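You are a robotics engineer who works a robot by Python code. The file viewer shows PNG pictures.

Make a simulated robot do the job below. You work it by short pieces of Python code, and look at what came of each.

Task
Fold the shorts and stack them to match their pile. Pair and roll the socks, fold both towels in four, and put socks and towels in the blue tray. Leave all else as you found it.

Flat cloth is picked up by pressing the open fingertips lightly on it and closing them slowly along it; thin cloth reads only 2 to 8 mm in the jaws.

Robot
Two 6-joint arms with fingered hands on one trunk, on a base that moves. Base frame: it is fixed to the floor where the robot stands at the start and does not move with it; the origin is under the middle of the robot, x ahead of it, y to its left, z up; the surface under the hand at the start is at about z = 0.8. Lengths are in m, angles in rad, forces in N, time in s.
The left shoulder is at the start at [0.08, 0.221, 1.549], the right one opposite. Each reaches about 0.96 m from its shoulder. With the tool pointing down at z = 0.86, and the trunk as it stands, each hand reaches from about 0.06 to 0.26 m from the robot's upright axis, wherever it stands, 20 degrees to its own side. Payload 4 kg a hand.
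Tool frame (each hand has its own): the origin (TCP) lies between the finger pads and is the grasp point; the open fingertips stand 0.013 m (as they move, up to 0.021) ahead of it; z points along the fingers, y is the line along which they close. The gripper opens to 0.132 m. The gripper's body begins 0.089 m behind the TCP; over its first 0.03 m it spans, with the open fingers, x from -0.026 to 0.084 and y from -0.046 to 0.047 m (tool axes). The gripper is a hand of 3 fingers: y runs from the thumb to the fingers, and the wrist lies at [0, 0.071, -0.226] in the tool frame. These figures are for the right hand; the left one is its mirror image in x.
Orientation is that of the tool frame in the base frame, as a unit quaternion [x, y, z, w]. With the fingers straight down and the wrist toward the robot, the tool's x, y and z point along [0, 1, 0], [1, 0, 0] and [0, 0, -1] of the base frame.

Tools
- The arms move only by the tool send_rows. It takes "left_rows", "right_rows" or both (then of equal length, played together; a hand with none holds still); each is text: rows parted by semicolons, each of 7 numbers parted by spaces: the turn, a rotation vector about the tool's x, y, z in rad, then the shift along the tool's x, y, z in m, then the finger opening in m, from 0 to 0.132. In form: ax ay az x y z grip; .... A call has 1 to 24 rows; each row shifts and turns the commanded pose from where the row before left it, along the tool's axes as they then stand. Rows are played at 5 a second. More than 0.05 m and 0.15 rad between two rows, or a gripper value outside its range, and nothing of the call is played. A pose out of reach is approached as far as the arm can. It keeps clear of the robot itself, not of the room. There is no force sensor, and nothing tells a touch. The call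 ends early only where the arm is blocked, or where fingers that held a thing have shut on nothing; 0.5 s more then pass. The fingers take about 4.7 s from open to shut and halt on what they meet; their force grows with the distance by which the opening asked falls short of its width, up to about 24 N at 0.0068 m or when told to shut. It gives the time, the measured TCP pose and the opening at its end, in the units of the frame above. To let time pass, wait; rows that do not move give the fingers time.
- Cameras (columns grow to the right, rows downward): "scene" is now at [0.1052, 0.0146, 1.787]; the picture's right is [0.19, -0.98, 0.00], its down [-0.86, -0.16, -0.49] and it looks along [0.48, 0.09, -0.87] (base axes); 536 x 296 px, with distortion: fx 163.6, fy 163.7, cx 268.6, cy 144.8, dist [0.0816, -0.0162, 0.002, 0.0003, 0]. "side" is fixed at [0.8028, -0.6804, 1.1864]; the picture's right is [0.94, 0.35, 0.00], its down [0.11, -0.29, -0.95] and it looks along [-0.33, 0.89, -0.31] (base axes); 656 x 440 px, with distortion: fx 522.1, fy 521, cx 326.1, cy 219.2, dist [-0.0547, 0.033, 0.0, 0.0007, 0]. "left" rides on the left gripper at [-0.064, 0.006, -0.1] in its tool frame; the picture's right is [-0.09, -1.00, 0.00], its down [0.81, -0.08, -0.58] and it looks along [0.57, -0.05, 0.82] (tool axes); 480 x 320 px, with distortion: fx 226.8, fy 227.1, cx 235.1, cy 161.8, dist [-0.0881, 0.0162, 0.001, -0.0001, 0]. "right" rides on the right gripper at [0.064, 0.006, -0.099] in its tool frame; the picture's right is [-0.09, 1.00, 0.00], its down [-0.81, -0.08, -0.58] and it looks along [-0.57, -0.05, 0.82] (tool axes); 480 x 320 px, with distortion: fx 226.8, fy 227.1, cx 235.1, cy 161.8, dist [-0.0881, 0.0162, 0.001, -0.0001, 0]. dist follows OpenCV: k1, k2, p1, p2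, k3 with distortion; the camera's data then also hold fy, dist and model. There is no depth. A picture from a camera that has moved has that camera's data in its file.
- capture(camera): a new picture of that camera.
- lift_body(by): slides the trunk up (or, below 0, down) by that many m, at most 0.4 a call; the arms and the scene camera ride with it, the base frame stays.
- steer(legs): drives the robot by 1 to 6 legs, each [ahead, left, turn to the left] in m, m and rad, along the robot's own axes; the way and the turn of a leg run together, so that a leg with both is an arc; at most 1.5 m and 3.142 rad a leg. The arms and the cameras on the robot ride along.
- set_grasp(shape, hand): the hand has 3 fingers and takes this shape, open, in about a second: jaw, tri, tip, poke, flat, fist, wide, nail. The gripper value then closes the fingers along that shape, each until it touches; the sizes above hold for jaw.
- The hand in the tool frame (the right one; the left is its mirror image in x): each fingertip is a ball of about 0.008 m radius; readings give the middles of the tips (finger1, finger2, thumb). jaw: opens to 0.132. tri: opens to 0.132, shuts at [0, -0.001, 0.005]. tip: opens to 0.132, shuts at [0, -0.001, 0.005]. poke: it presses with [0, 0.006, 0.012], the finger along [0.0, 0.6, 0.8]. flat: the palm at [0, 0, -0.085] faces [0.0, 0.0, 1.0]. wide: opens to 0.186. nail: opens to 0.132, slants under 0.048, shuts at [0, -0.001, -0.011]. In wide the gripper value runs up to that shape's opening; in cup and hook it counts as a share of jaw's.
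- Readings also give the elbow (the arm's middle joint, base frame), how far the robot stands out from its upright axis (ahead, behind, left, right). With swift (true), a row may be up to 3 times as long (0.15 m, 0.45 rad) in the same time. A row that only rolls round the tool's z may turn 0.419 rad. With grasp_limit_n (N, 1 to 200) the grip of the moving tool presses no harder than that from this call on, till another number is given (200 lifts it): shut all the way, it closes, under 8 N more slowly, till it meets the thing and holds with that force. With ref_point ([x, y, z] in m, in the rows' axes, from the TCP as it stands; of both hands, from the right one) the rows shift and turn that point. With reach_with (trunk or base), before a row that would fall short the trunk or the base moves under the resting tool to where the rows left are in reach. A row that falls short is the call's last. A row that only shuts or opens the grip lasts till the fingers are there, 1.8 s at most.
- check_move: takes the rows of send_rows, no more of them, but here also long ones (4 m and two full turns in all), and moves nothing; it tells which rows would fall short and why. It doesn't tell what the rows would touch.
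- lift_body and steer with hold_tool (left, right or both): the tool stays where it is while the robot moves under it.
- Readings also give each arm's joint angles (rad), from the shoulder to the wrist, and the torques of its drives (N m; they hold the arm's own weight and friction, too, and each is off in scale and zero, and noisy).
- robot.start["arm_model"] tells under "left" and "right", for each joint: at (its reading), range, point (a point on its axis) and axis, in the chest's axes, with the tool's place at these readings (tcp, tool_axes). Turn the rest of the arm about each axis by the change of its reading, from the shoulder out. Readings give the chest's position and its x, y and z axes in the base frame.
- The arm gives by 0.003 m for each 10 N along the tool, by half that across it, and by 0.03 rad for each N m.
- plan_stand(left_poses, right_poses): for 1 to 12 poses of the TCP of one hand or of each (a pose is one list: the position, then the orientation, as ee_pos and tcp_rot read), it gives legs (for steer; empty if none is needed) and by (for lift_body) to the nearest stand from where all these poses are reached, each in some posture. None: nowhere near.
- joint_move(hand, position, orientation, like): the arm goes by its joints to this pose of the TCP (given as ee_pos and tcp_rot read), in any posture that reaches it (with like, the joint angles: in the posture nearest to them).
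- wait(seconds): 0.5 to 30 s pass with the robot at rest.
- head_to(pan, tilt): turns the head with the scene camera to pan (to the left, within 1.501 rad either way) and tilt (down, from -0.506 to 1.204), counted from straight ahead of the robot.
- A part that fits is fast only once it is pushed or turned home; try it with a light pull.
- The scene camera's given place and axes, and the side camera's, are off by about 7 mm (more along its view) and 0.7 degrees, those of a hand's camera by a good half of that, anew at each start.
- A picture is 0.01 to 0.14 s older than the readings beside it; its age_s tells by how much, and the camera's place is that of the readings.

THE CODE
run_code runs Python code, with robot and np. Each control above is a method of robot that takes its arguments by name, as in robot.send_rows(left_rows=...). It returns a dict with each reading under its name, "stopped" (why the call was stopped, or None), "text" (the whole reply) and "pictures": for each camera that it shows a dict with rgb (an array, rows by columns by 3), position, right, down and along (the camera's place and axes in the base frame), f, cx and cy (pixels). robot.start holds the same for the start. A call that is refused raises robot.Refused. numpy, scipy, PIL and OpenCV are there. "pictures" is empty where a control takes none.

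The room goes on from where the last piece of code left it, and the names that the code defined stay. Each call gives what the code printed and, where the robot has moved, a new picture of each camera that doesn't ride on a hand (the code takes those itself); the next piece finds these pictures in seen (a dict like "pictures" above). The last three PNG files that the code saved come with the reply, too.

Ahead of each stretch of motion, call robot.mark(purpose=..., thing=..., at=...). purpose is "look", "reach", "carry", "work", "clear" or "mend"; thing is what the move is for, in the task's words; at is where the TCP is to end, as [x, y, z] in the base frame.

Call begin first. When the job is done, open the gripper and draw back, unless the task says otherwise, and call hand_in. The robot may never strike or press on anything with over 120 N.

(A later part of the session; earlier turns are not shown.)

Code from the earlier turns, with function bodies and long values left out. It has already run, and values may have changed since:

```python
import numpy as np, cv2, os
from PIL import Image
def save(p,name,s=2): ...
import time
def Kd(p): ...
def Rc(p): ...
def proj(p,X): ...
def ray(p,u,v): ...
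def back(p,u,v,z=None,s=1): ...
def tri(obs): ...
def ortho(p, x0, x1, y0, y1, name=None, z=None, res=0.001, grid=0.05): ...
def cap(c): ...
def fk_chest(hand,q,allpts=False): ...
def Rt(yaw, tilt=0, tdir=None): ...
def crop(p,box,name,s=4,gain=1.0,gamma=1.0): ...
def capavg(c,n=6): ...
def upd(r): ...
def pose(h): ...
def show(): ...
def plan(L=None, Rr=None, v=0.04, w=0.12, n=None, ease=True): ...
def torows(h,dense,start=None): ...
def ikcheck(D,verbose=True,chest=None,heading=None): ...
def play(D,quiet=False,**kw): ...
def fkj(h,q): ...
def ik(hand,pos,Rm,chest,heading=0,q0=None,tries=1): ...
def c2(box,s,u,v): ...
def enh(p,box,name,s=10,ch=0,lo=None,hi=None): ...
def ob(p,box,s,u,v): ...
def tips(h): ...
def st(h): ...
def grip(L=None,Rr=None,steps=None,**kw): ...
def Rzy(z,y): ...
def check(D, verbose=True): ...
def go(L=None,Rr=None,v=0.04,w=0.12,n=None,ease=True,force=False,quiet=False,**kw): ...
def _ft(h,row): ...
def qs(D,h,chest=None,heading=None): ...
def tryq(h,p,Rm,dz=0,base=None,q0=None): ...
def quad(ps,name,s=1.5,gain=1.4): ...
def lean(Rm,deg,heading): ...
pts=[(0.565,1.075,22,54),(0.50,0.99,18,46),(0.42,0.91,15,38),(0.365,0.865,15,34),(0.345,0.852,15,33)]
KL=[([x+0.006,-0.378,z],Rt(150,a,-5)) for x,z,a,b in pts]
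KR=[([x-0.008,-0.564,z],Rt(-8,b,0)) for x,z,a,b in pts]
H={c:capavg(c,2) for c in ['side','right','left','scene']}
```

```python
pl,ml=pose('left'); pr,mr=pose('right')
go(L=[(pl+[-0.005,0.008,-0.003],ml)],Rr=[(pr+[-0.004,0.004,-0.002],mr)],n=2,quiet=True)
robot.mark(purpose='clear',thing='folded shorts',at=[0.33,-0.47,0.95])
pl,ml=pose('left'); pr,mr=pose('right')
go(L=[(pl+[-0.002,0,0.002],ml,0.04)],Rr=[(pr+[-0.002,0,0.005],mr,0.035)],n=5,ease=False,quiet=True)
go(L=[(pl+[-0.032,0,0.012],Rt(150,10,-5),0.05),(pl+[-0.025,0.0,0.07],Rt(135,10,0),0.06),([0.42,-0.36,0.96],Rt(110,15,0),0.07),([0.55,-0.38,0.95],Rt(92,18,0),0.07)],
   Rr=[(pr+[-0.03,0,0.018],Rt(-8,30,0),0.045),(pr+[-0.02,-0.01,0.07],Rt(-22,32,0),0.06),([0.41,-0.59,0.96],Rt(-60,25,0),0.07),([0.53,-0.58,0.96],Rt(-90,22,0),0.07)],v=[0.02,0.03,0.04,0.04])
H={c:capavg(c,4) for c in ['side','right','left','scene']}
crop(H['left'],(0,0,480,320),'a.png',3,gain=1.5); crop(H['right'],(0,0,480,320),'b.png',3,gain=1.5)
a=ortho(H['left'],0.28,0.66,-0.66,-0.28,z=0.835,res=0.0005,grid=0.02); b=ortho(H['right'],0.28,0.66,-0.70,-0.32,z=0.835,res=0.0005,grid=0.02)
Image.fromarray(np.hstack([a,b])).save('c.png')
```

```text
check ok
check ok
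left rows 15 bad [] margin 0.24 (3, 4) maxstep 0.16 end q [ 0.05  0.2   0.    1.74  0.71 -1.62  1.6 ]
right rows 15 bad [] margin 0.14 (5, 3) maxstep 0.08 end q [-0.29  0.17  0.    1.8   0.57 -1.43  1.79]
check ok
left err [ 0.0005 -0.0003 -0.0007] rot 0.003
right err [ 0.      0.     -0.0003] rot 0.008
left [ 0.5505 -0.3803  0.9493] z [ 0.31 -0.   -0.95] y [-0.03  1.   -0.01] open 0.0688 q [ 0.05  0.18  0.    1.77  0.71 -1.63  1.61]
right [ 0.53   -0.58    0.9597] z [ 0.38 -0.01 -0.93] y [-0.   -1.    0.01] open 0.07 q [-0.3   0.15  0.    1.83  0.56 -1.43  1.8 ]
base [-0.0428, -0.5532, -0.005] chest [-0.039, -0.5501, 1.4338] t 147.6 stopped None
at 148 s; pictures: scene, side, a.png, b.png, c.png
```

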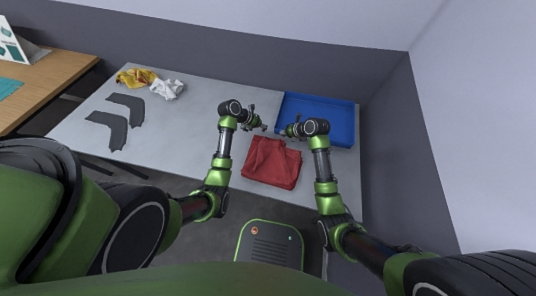

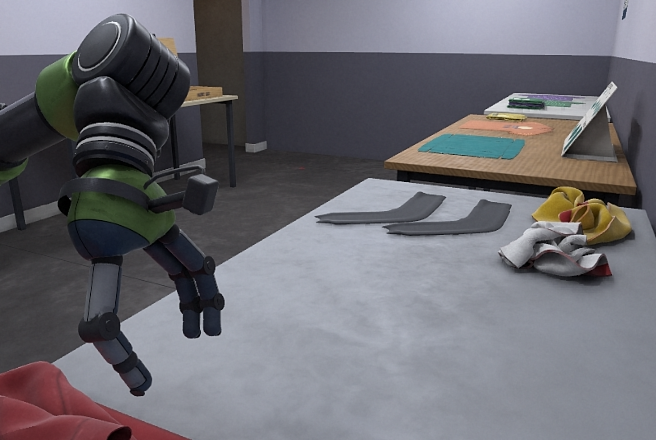

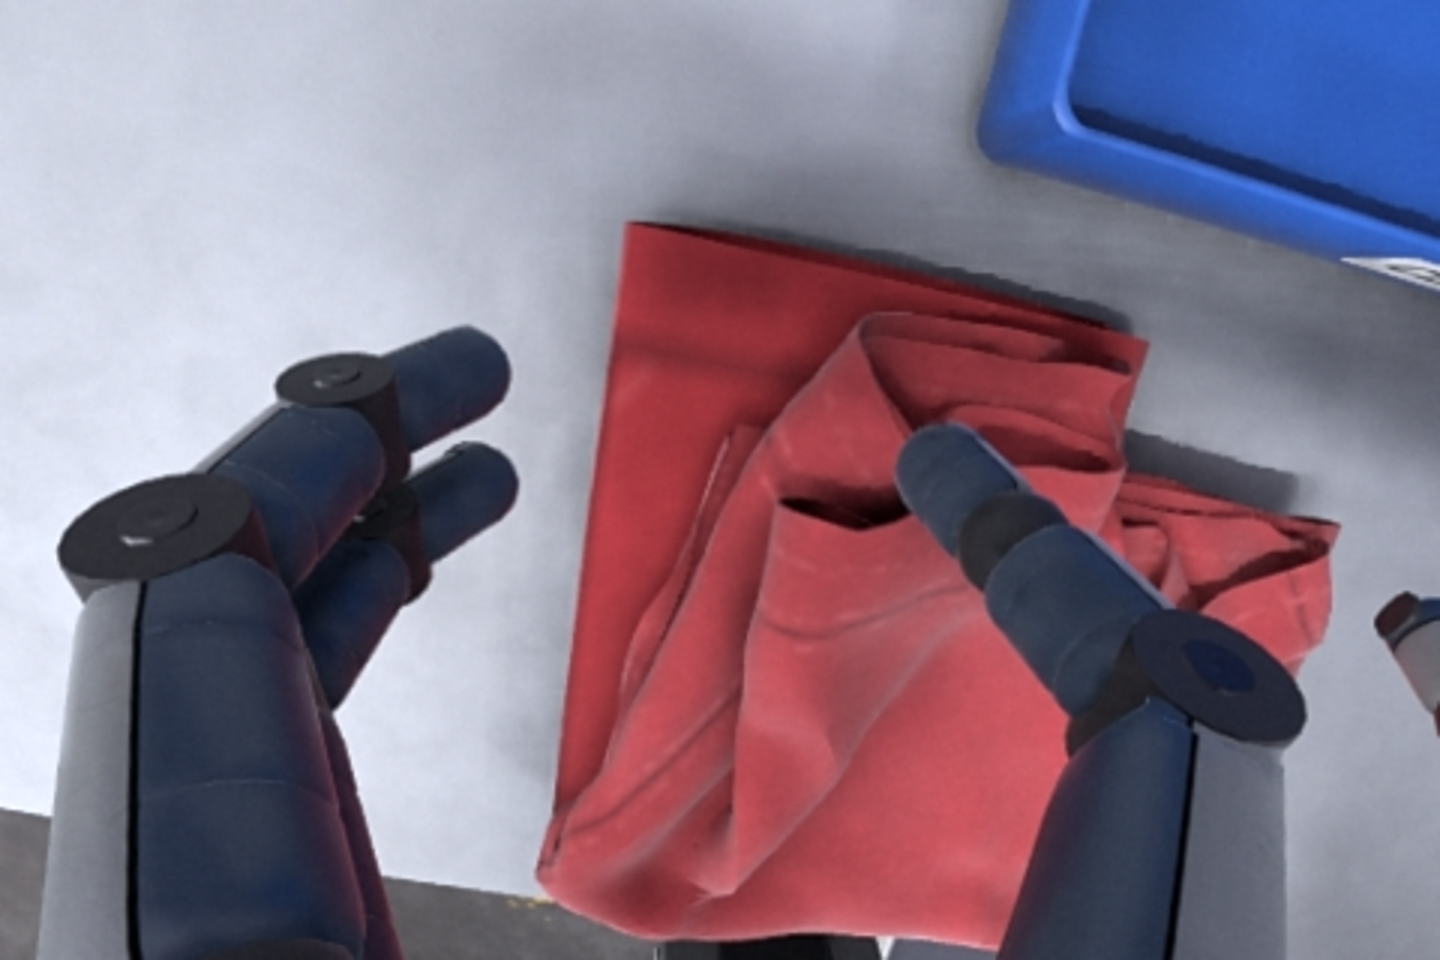

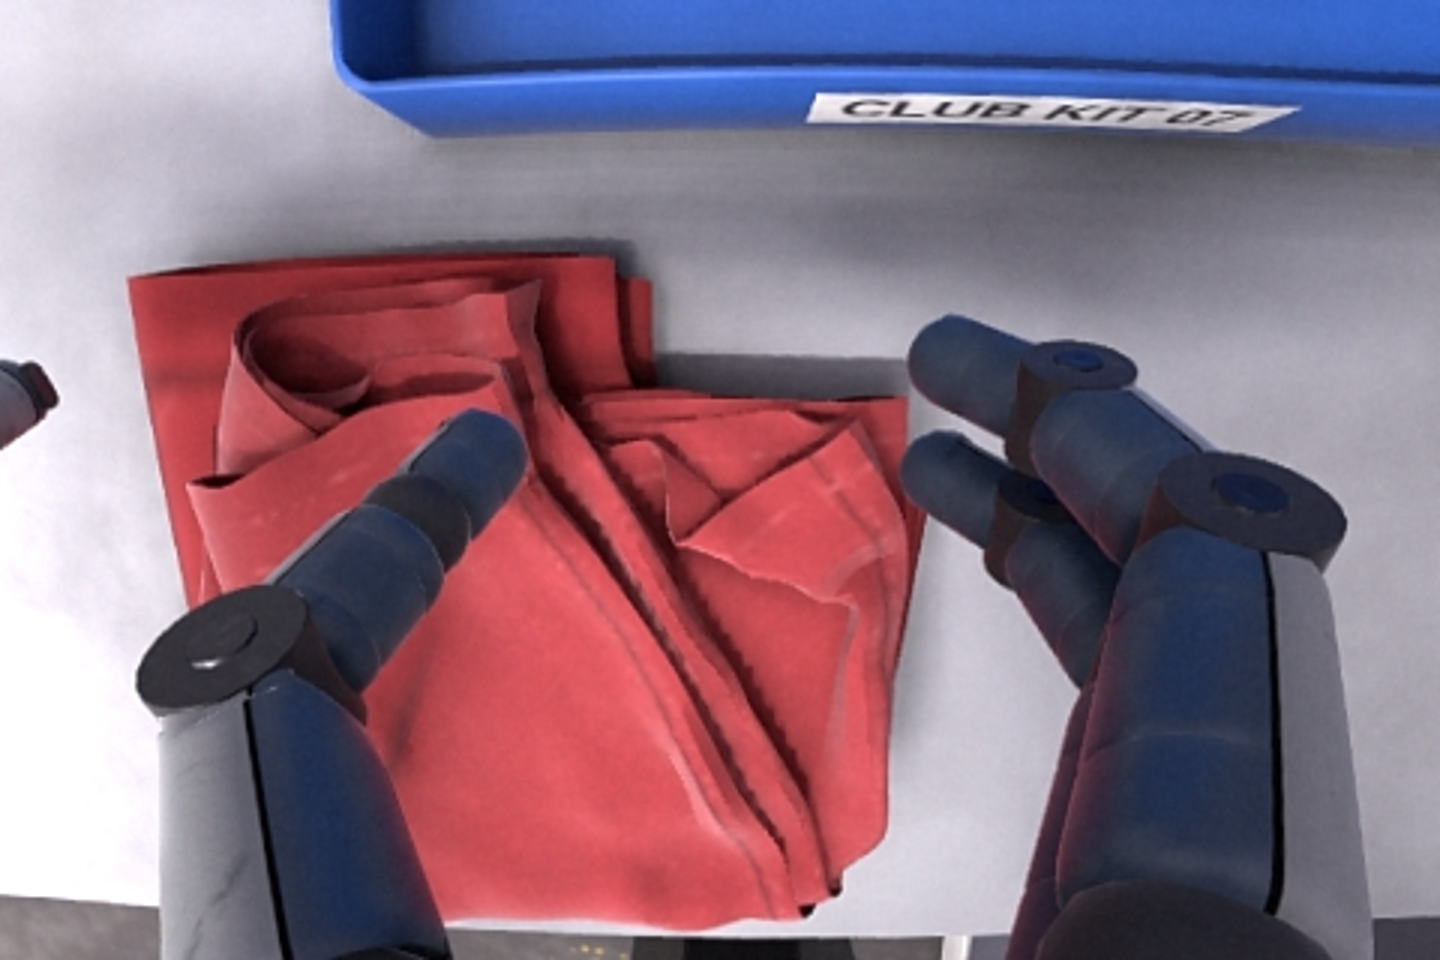

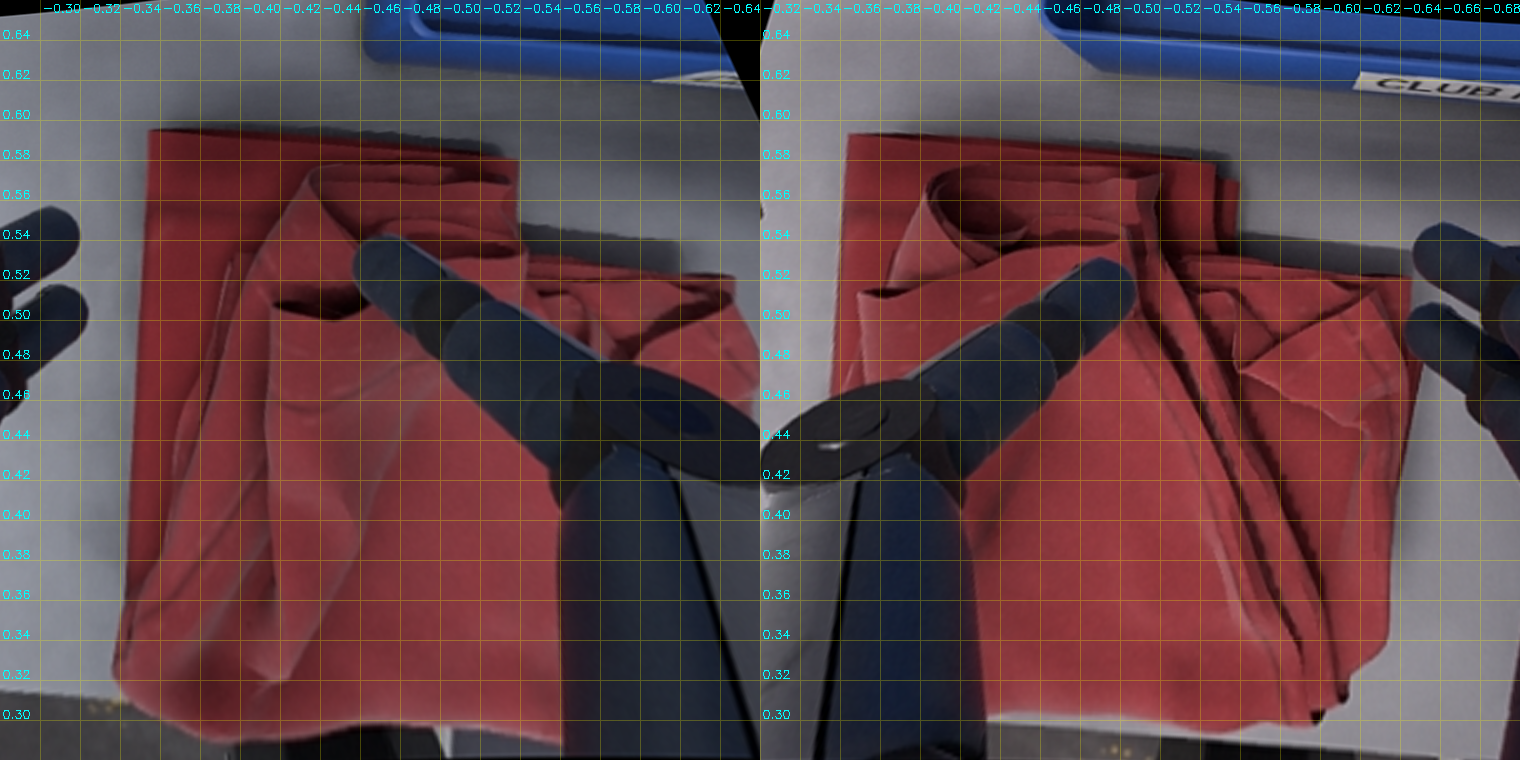

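```python
Hp=H
robot.mark(purpose='mend',thing='shorts: tucked waistband fold',at=[0.53,-0.44,0.85])
go(L=[([0.555,-0.44,0.915],Rt(90,5,0),0.06)],Rr=[([0.50,-0.625,0.93],Rt(-90,12,0),0.05)],v=0.03)
H={c:capavg(c,5) for c in ['right','left']}
crop(H['left'],(80,20,400,280),'a.png',4.5,gain=1.6); crop(H['right'],(0,20,320,280),'b.png',4.5,gain=1.6)
```

```text
left rows 4 bad [] margin 0.36 (5, 3) maxstep 0.09 end q [-0.07  0.33  0.    1.48  0.69 -1.64  1.73]
right rows 4 bad [] margin 0.43 (5, 3) maxstep 0.05 end q [-0.19  0.14  0.    1.78  0.65 -1.57  1.8 ]
check ok
left err [0.0001 0.0001 0.0002] rot 0.004
right err [0.0001 0.     0.0003] rot 0.006
left [ 0.5551 -0.4399  0.9152] z [ 0.09  0.   -1.  ] y [-0.  1.  0.] open 0.0596 q [-0.07  0.32  0.    1.51  0.69 -1.65  1.74]
right [ 0.5001 -0.625   0.9303] z [ 0.2   0.   -0.98] y [-0. -1. -0.] open 0.0496 q [-0.19  0.13  0.    1.8   0.65 -1.58  1.8 ]
base [-0.0428, -0.5532, -0.005] chest [-0.0386, -0.5503, 1.4338] t 149.2 stopped None
at 149 s; pictures: scene, side, a.png, b.png
```

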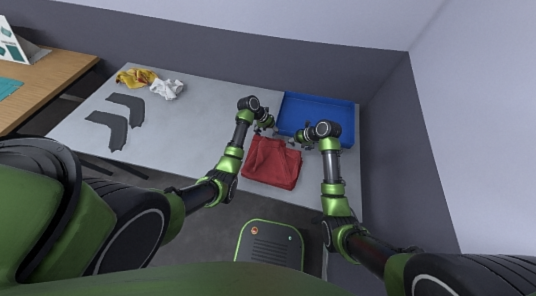

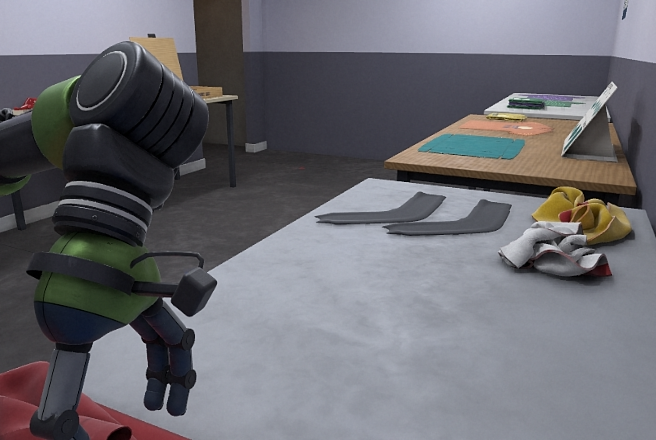

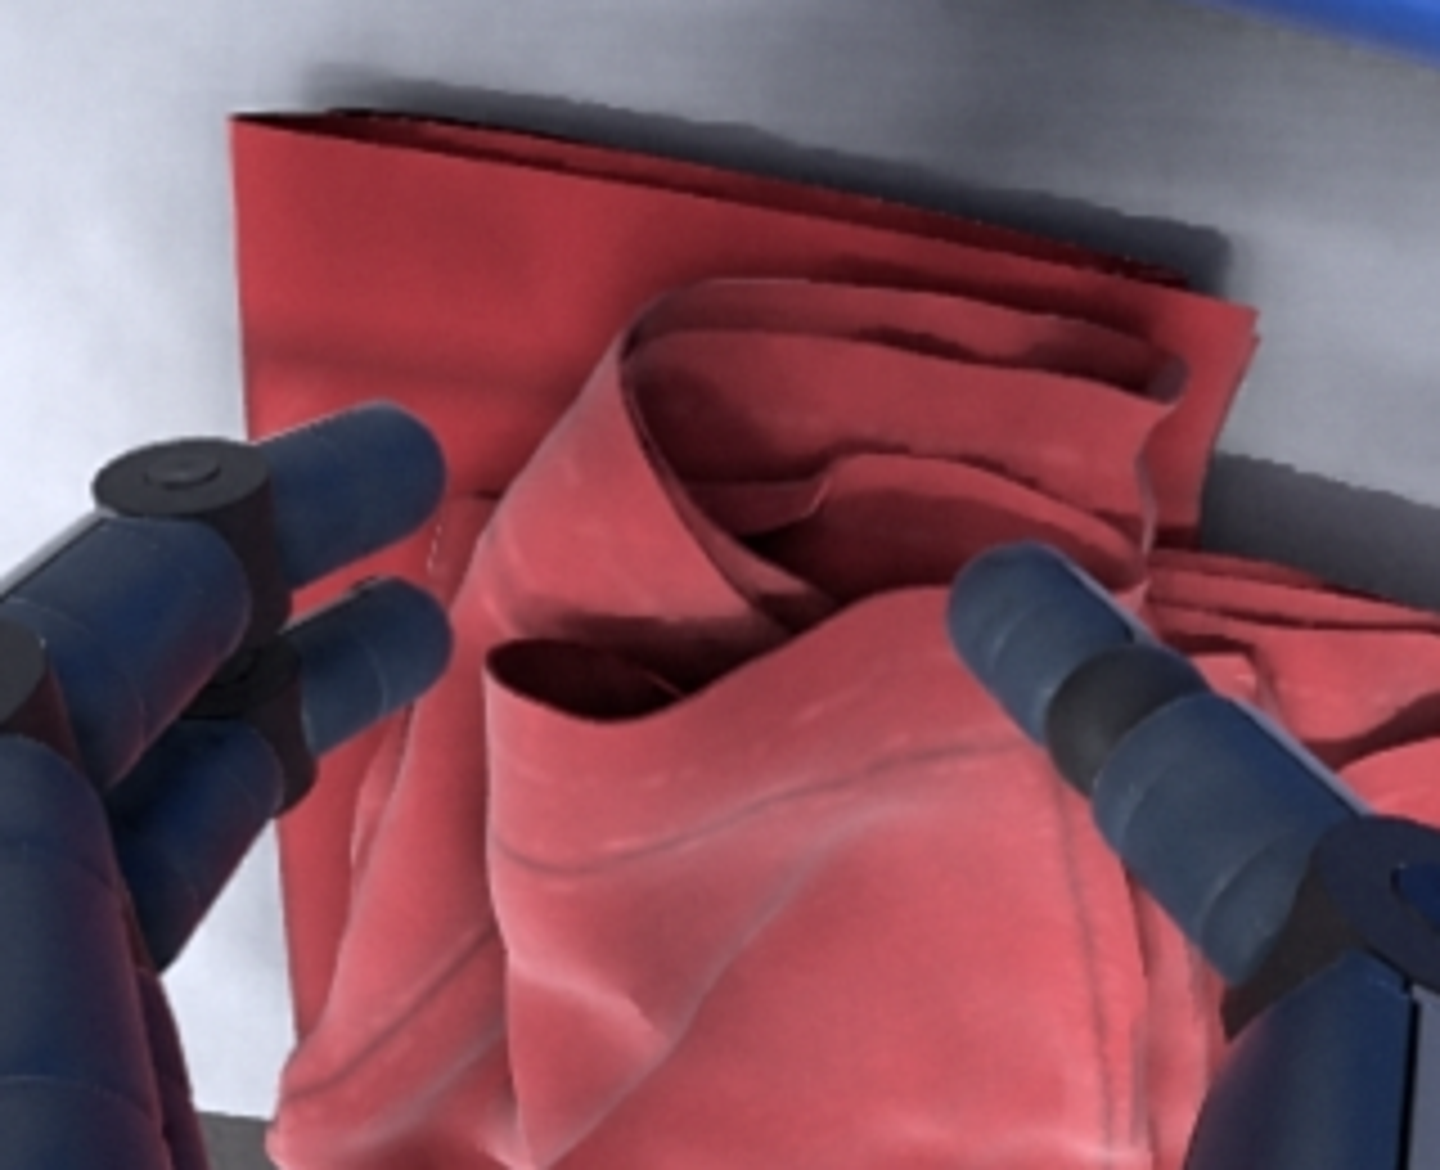

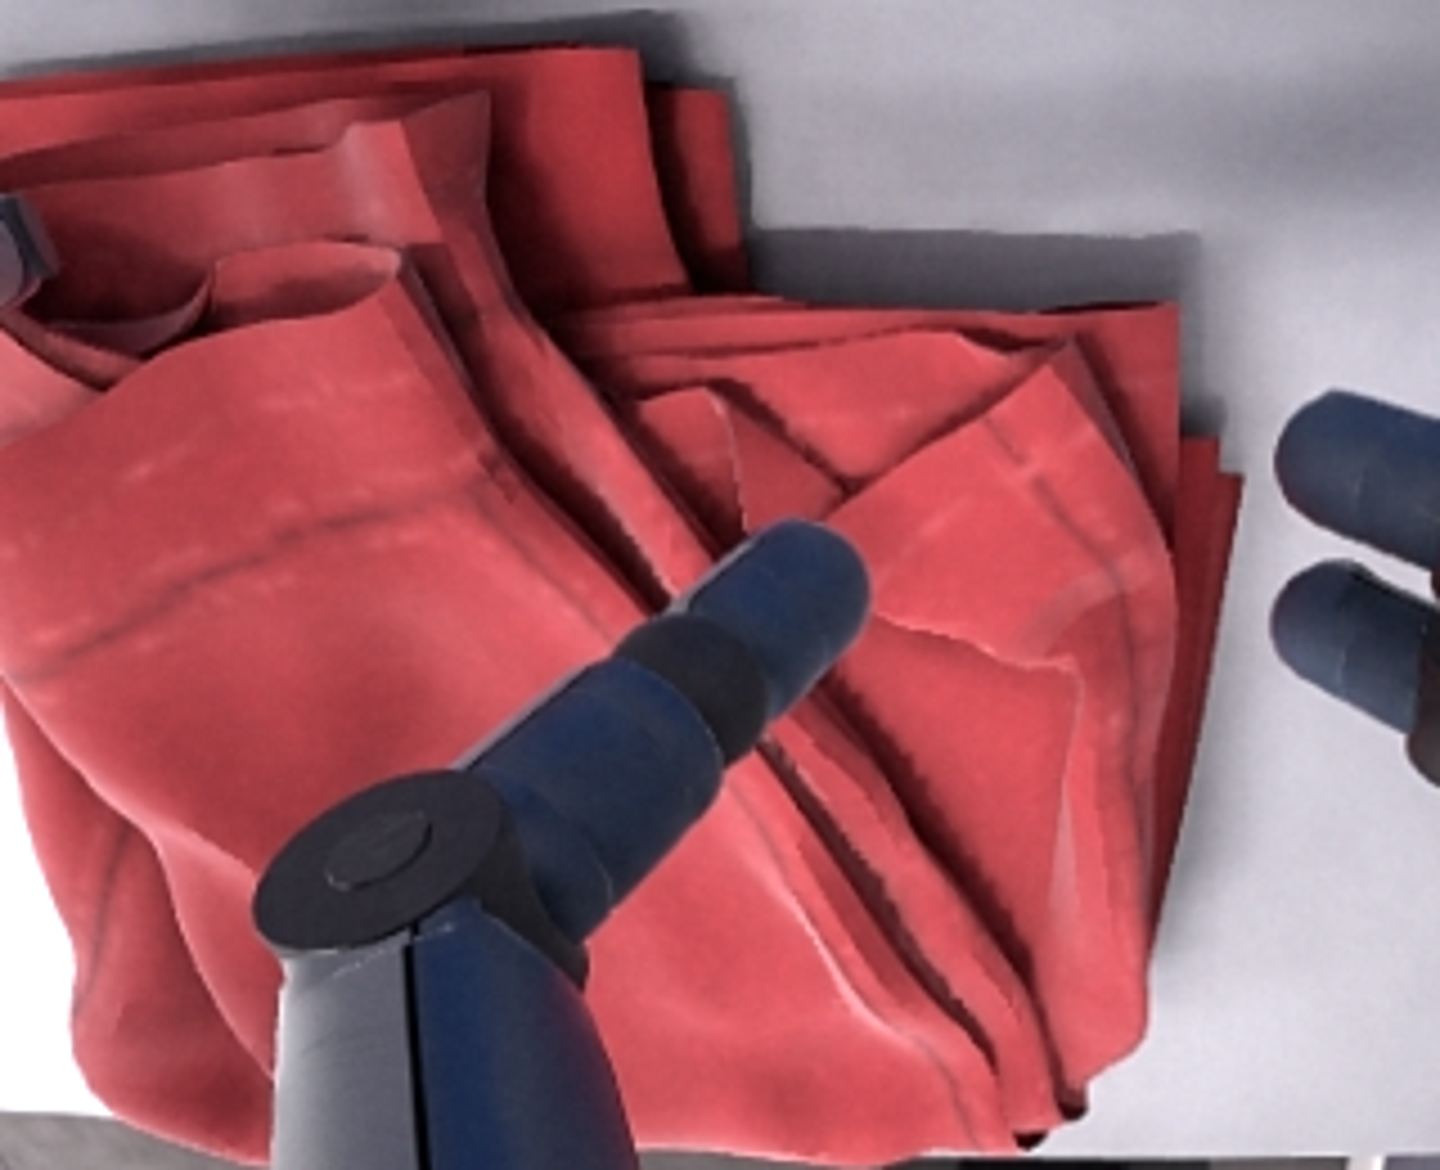

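```python
def epi(p,box,s,u,v,q,sq,boxq=(0,0),zs=(0.83,0.84,0.85,0.86,0.87,0.88)):
    a=c2(box,s,u,v)
    for z in zs:
        X=back(p,a[0],a[1],z); print('  ',np.round(X,3),np.round((proj(q,X)[0]-boxq+.5)*sq))
for nm,uv in [('turn',(622,360)),('mid',(700,535)),('under',(790,632)),('loop tip',(487,660)),('A',(1185,370)),('inner',(820,505))]:
    print(nm); epi(H['left'],(80,20),4.5,*uv,Hp['right'],3)
```

```text
turn
   [ 0.559 -0.425  0.83 ] [301. 351.]
   [ 0.562 -0.426  0.84 ] [284. 344.]
   [ 0.564 -0.426  0.85 ] [266. 337.]
   [ 0.567 -0.427  0.86 ] [246. 329.]
   [ 0.57  -0.427  0.87 ] [225. 320.]
   [ 0.573 -0.428  0.88 ] [201. 311.]
mid
   [ 0.525 -0.443  0.83 ] [362. 437.]
   [ 0.529 -0.443  0.84 ] [344. 429.]
   [ 0.534 -0.442  0.85 ] [325. 421.]
   [ 0.538 -0.442  0.86 ] [305. 411.]
   [ 0.543 -0.441  0.87 ] [282. 401.]
   [ 0.547 -0.441  0.88 ] [257. 390.]
under
   [ 0.504 -0.465  0.83 ] [425. 486.]
   [ 0.509 -0.463  0.84 ] [406. 478.]
   [ 0.515 -0.461  0.85 ] [386. 468.]
   [ 0.521 -0.46   0.86 ] [364. 458.]
   [ 0.526 -0.458  0.87 ] [341. 448.]
   [ 0.532 -0.457  0.88 ] [314. 436.]
loop tip
   [ 0.491 -0.4    0.83 ] [277. 531.]
   [ 0.497 -0.401  0.84 ] [262. 522.]
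   [ 0.504 -0.403  0.85 ] [245. 513.]
   [ 0.51  -0.405  0.86 ] [226. 503.]
   [ 0.516 -0.407  0.87 ] [206. 491.]
   [ 0.522 -0.409  0.88 ] [184. 479.]
A
   [ 0.568 -0.533  0.83 ] [578. 294.]
   [ 0.57  -0.527  0.84 ] [556. 287.]
   [ 0.572 -0.522  0.85 ] [532. 280.]
   [ 0.575 -0.517  0.86 ] [506. 272.]
   [ 0.577 -0.512  0.87 ] [477. 264.]
   [ 0.579 -0.507  0.88 ] [446. 255.]
inner
   [ 0.533 -0.467  0.83 ] [416. 408.]
   [ 0.537 -0.465  0.84 ] [397. 400.]
   [ 0.541 -0.463  0.85 ] [377. 392.]
   [ 0.546 -0.462  0.86 ] [355. 383.]
   [ 0.55 -0.46  0.87] [331. 374.]
   [ 0.554 -0.458  0.88 ] [305. 363.]
at 149 s; pictures: none, as the robot has not moved
```

```python
RL=Rt(108,0,0); G=np.array([0.549,-0.437,0.855])
go(L=[(G+[0.004,-0.002,0.03],RL,0.042),(G,RL,0.042)],v=0.015,quiet=True)
a=cap('left'); b=cap('right')
grip(L=[0.02,0.0]); st('left')
c=cap('left'); d=cap('right'); quad([a,b,c,d],'a.png')
```

```text
check ok
left tips [[-0.012, 0.0067, 0.0025], [0.0126, 0.0085, 0.0012], [0.0002, -0.0059, -0.0012]] open 0.0128 tau [-2.19, 11.74, 0.65, 8.73, 0.41, 0.24, -0.14]
[[ 0.5585 -0.4265  0.8535]
 [ 0.5346 -0.4324  0.8549]
 [ 0.5508 -0.4423  0.8573]]
at 152 s; pictures: scene, side, a.png
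```

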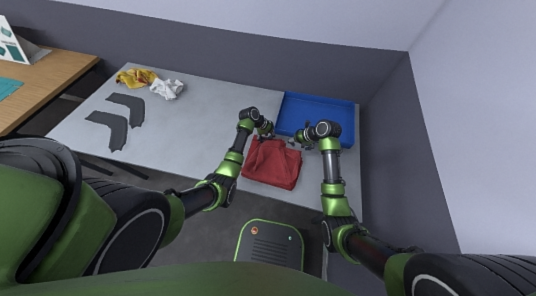

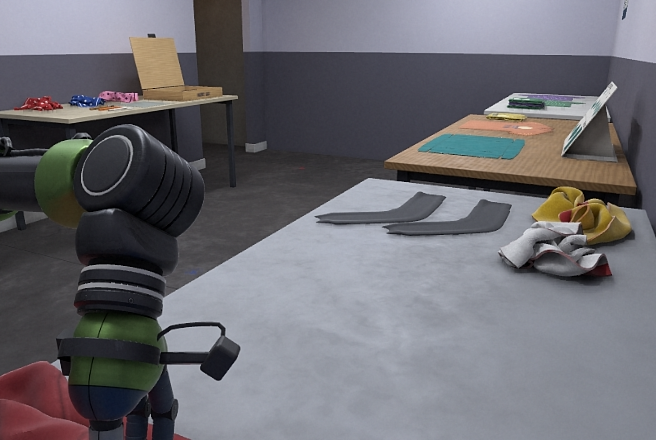

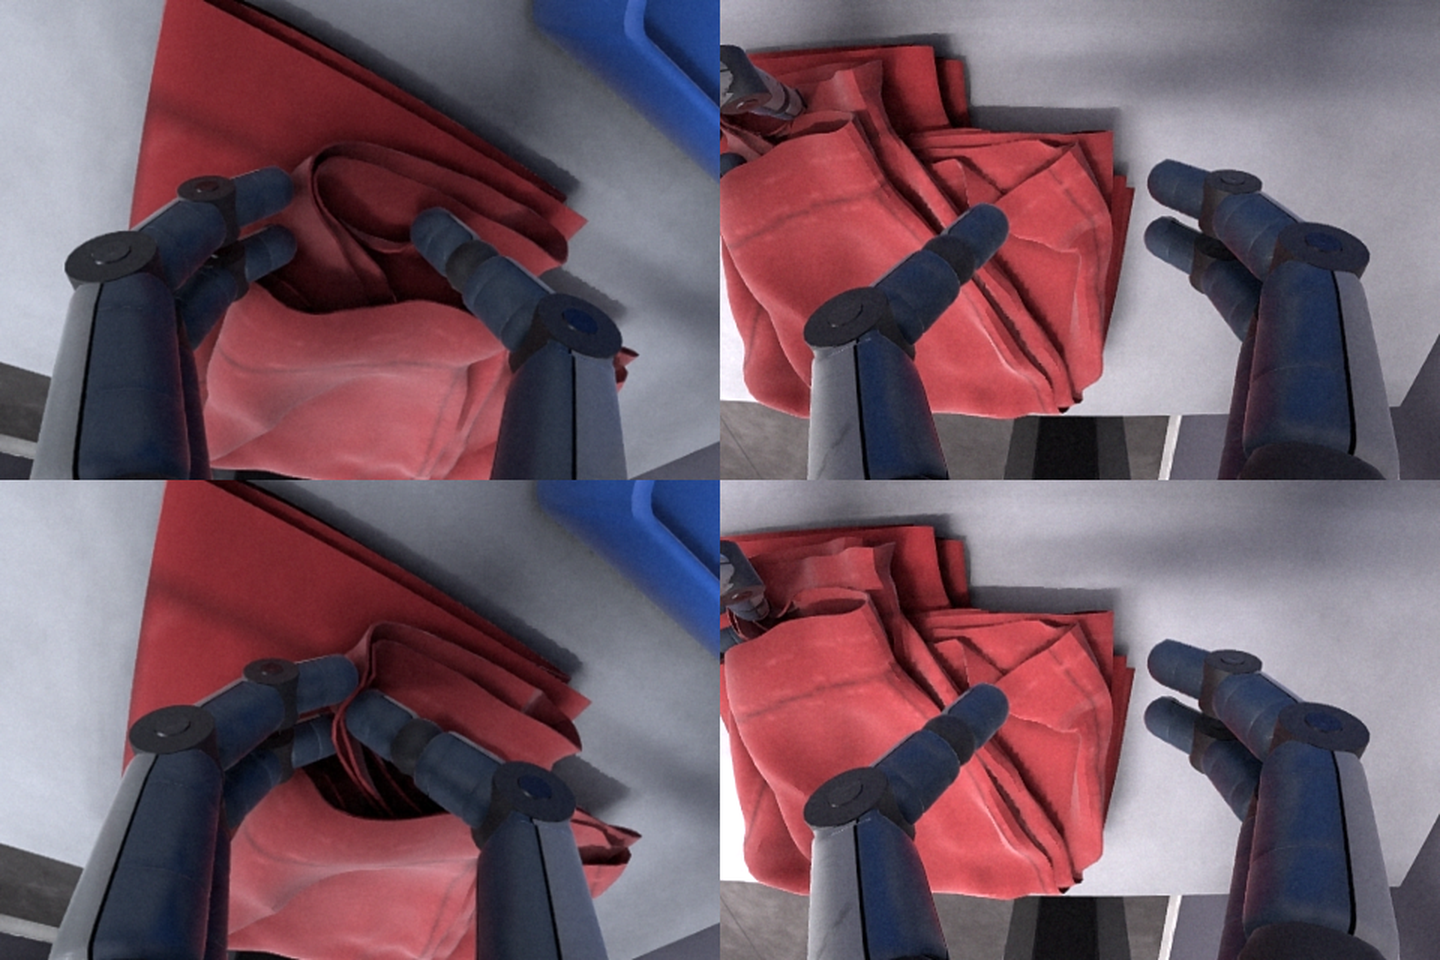

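```python
go(L=[([0.562,-0.41,0.862],Rt(80,4,0)),([0.575,-0.385,0.858],Rt(40,14,0))],v=0.012,w=0.12)
H={c:capavg(c,3) for c in ['right','left','scene']}
crop(H['left'],(0,0,480,320),'a.png',3,gain=1.6); crop(H['right'],(0,0,320,280),'b.png',3.5,gain=1.6)
ortho(H['scene'],0.2,0.75,-0.8,-0.2,'c.png',z=0.835,res=0.0006)
```

```text
left rows 12 bad [] margin 0.10 (5, 11) maxstep 0.11 end q [-0.01  0.43  0.    1.18  0.46 -1.91  0.75]
check ok
left err [ 0.     -0.0004 -0.001 ] rot 0.006
left [ 0.575  -0.3854  0.857 ] z [ 0.24  0.   -0.97] y [0.74 0.65 0.18] open 0.0104 q [-0.01  0.42  0.    1.22  0.46 -1.92  0.76]
right [ 0.5002 -0.625   0.9305] z [ 0.2   0.   -0.98] y [-0. -1. -0.] open 0.05 q [-0.19  0.13  0.    1.8   0.65 -1.58  1.8 ]
base [-0.0428, -0.5532, -0.005] chest [-0.0387, -0.5505, 1.4338] t 155.9 stopped None
at 156 s; pictures: scene, side, a.png, b.png, c.png
```

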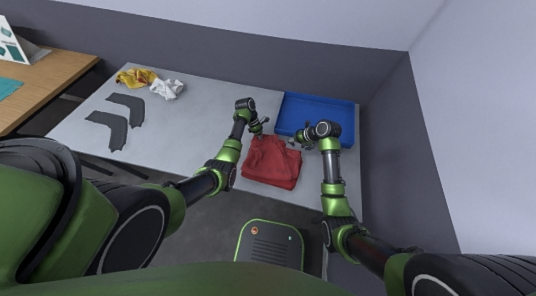

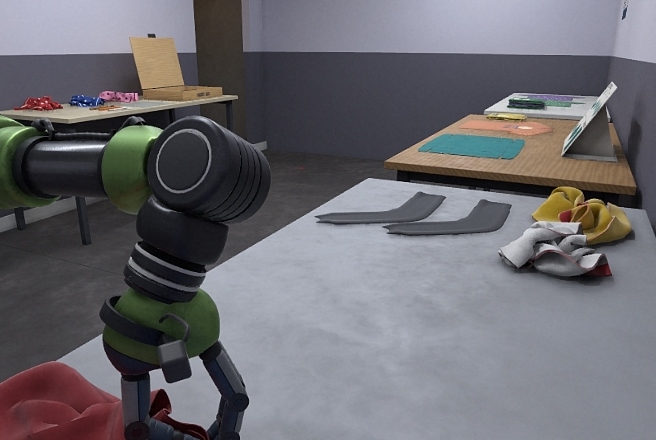

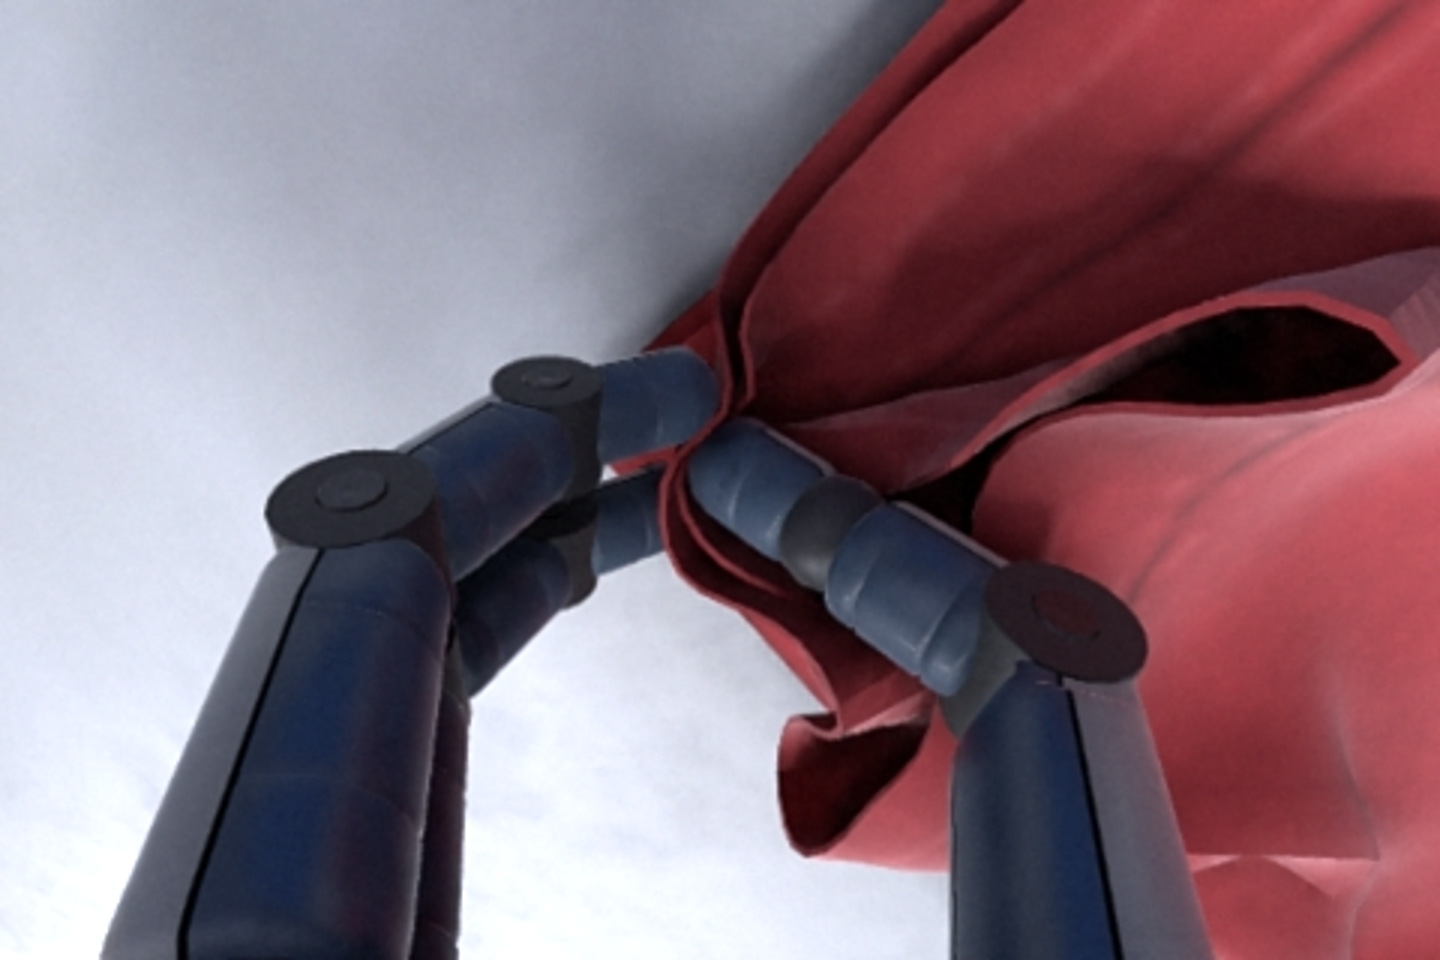

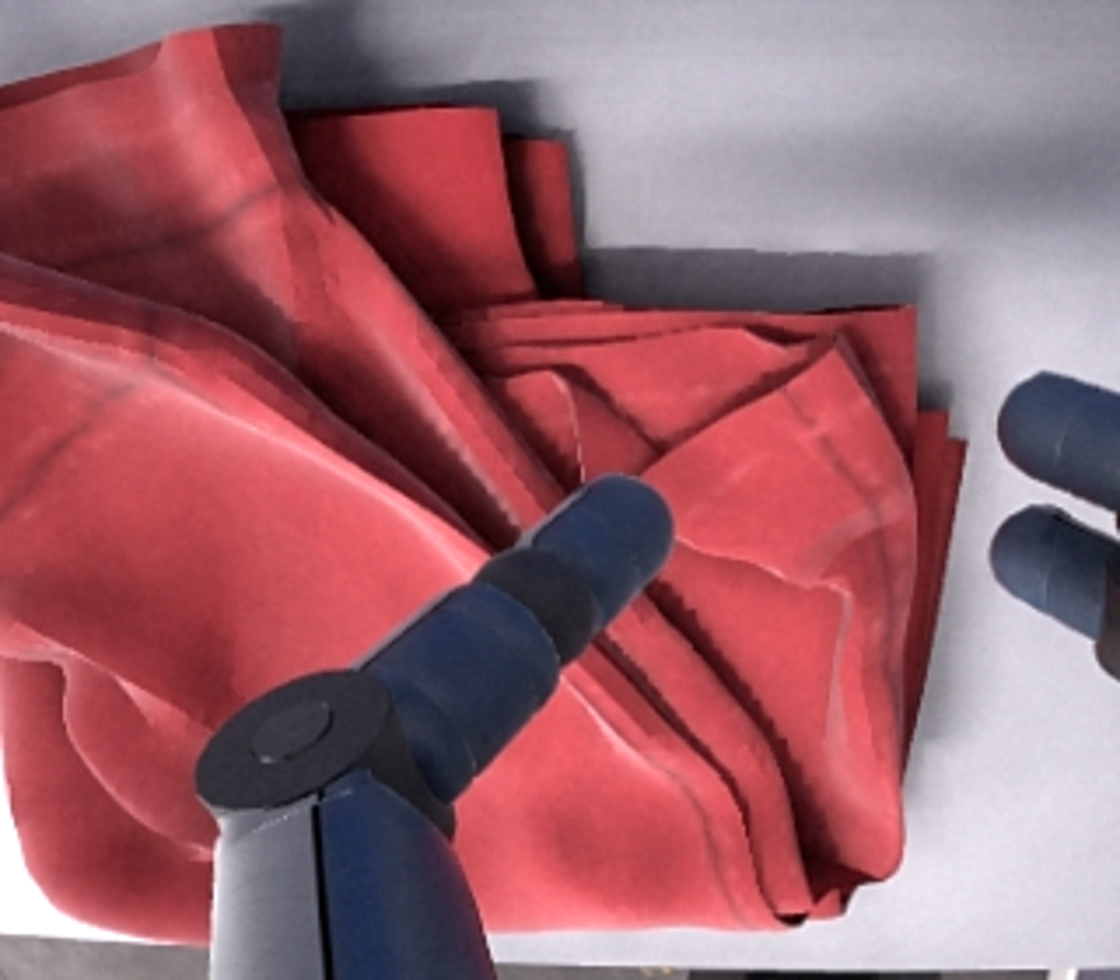

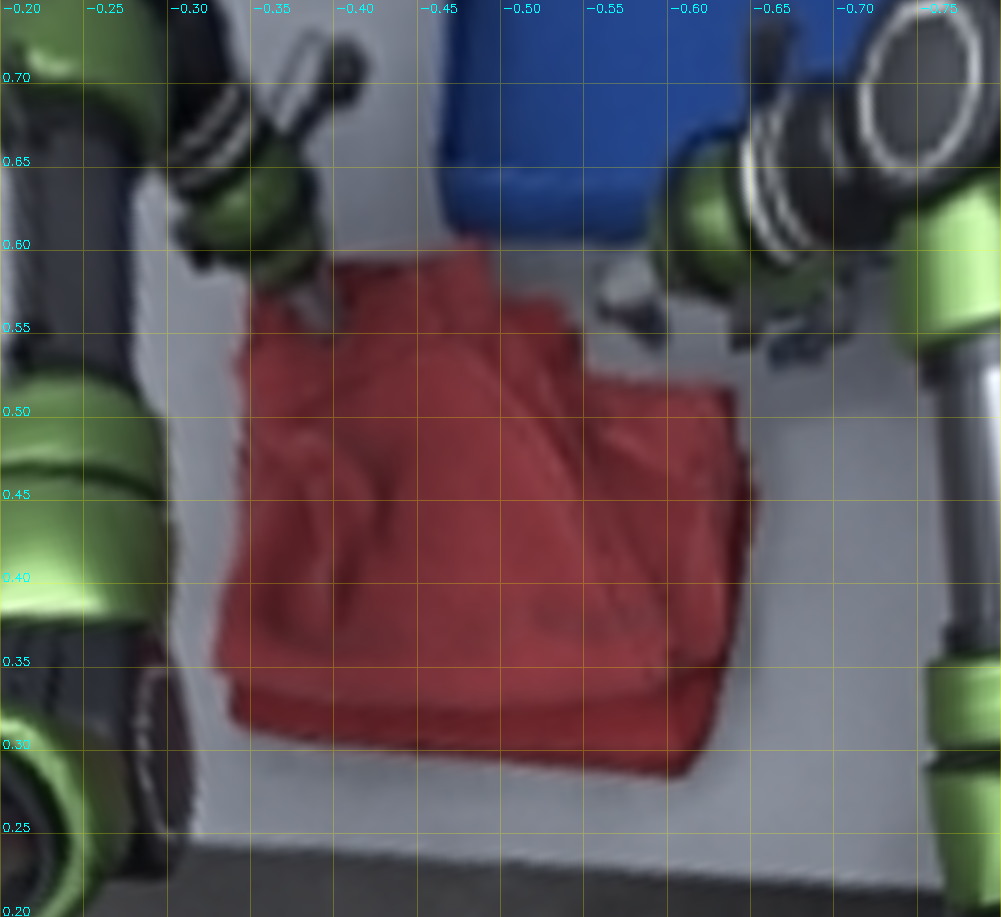

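```python
go(L=[([0.562,-0.432,0.852],Rt(28,16,0))],v=0.012,quiet=True)
grip(L=[0.028])
go(L=[([0.572,-0.428,0.895],Rt(35,20,0),0.04),([0.58,-0.37,0.94],Rt(70,18,0),0.06),([0.57,-0.31,0.95],Rt(90,15,0),0.07)],
   Rr=[([0.51,-0.615,0.932],None),([0.54,-0.56,0.935],Rt(-90,10,0)),([0.555,-0.51,0.935],Rt(-90,8,0),0.06)],v=0.03)
H={c:capavg(c,4) for c in ['right','left','scene']}
crop(H['left'],(0,0,480,320),'a.png',3,gain=1.5); crop(H['right'],(0,0,480,320),'b.png',3,gain=1.5)
ortho(H['scene'],0.2,0.75,-0.8,-0.2,'c.png',z=0.835,res=0.0006)
```

```text
check ok
left rows 11 bad [] margin 0.07 (5, 0) maxstep 0.10 end q [ 0.2   0.3   0.    1.61  0.75 -1.75  1.49]
right rows 11 bad [] margin 0.44 (5, 0) maxstep 0.05 end q [-0.38  0.41  0.    1.42  0.6  -1.44  1.94]
check ok
left err [-0.0011  0.0007 -0.0016] rot 0.004
right err [-0.0003  0.0014  0.    ] rot 0.007
left [ 0.5689 -0.3093  0.9484] z [ 0.26  0.   -0.97] y [-0.  1.  0.] open 0.0692 q [ 0.2   0.28  0.    1.64  0.75 -1.76  1.49]
right [ 0.5547 -0.5086  0.935 ] z [ 0.14 -0.01 -0.99] y [ 0.   -1.    0.01] open 0.0592 q [-0.39  0.4   0.    1.44  0.59 -1.46  1.94]
base [-0.0428, -0.5532, -0.005] chest [-0.0382, -0.5494, 1.4338] t 162.6 stopped None
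at 163 s; pictures: scene, side, a.png, b.png, c.png
```

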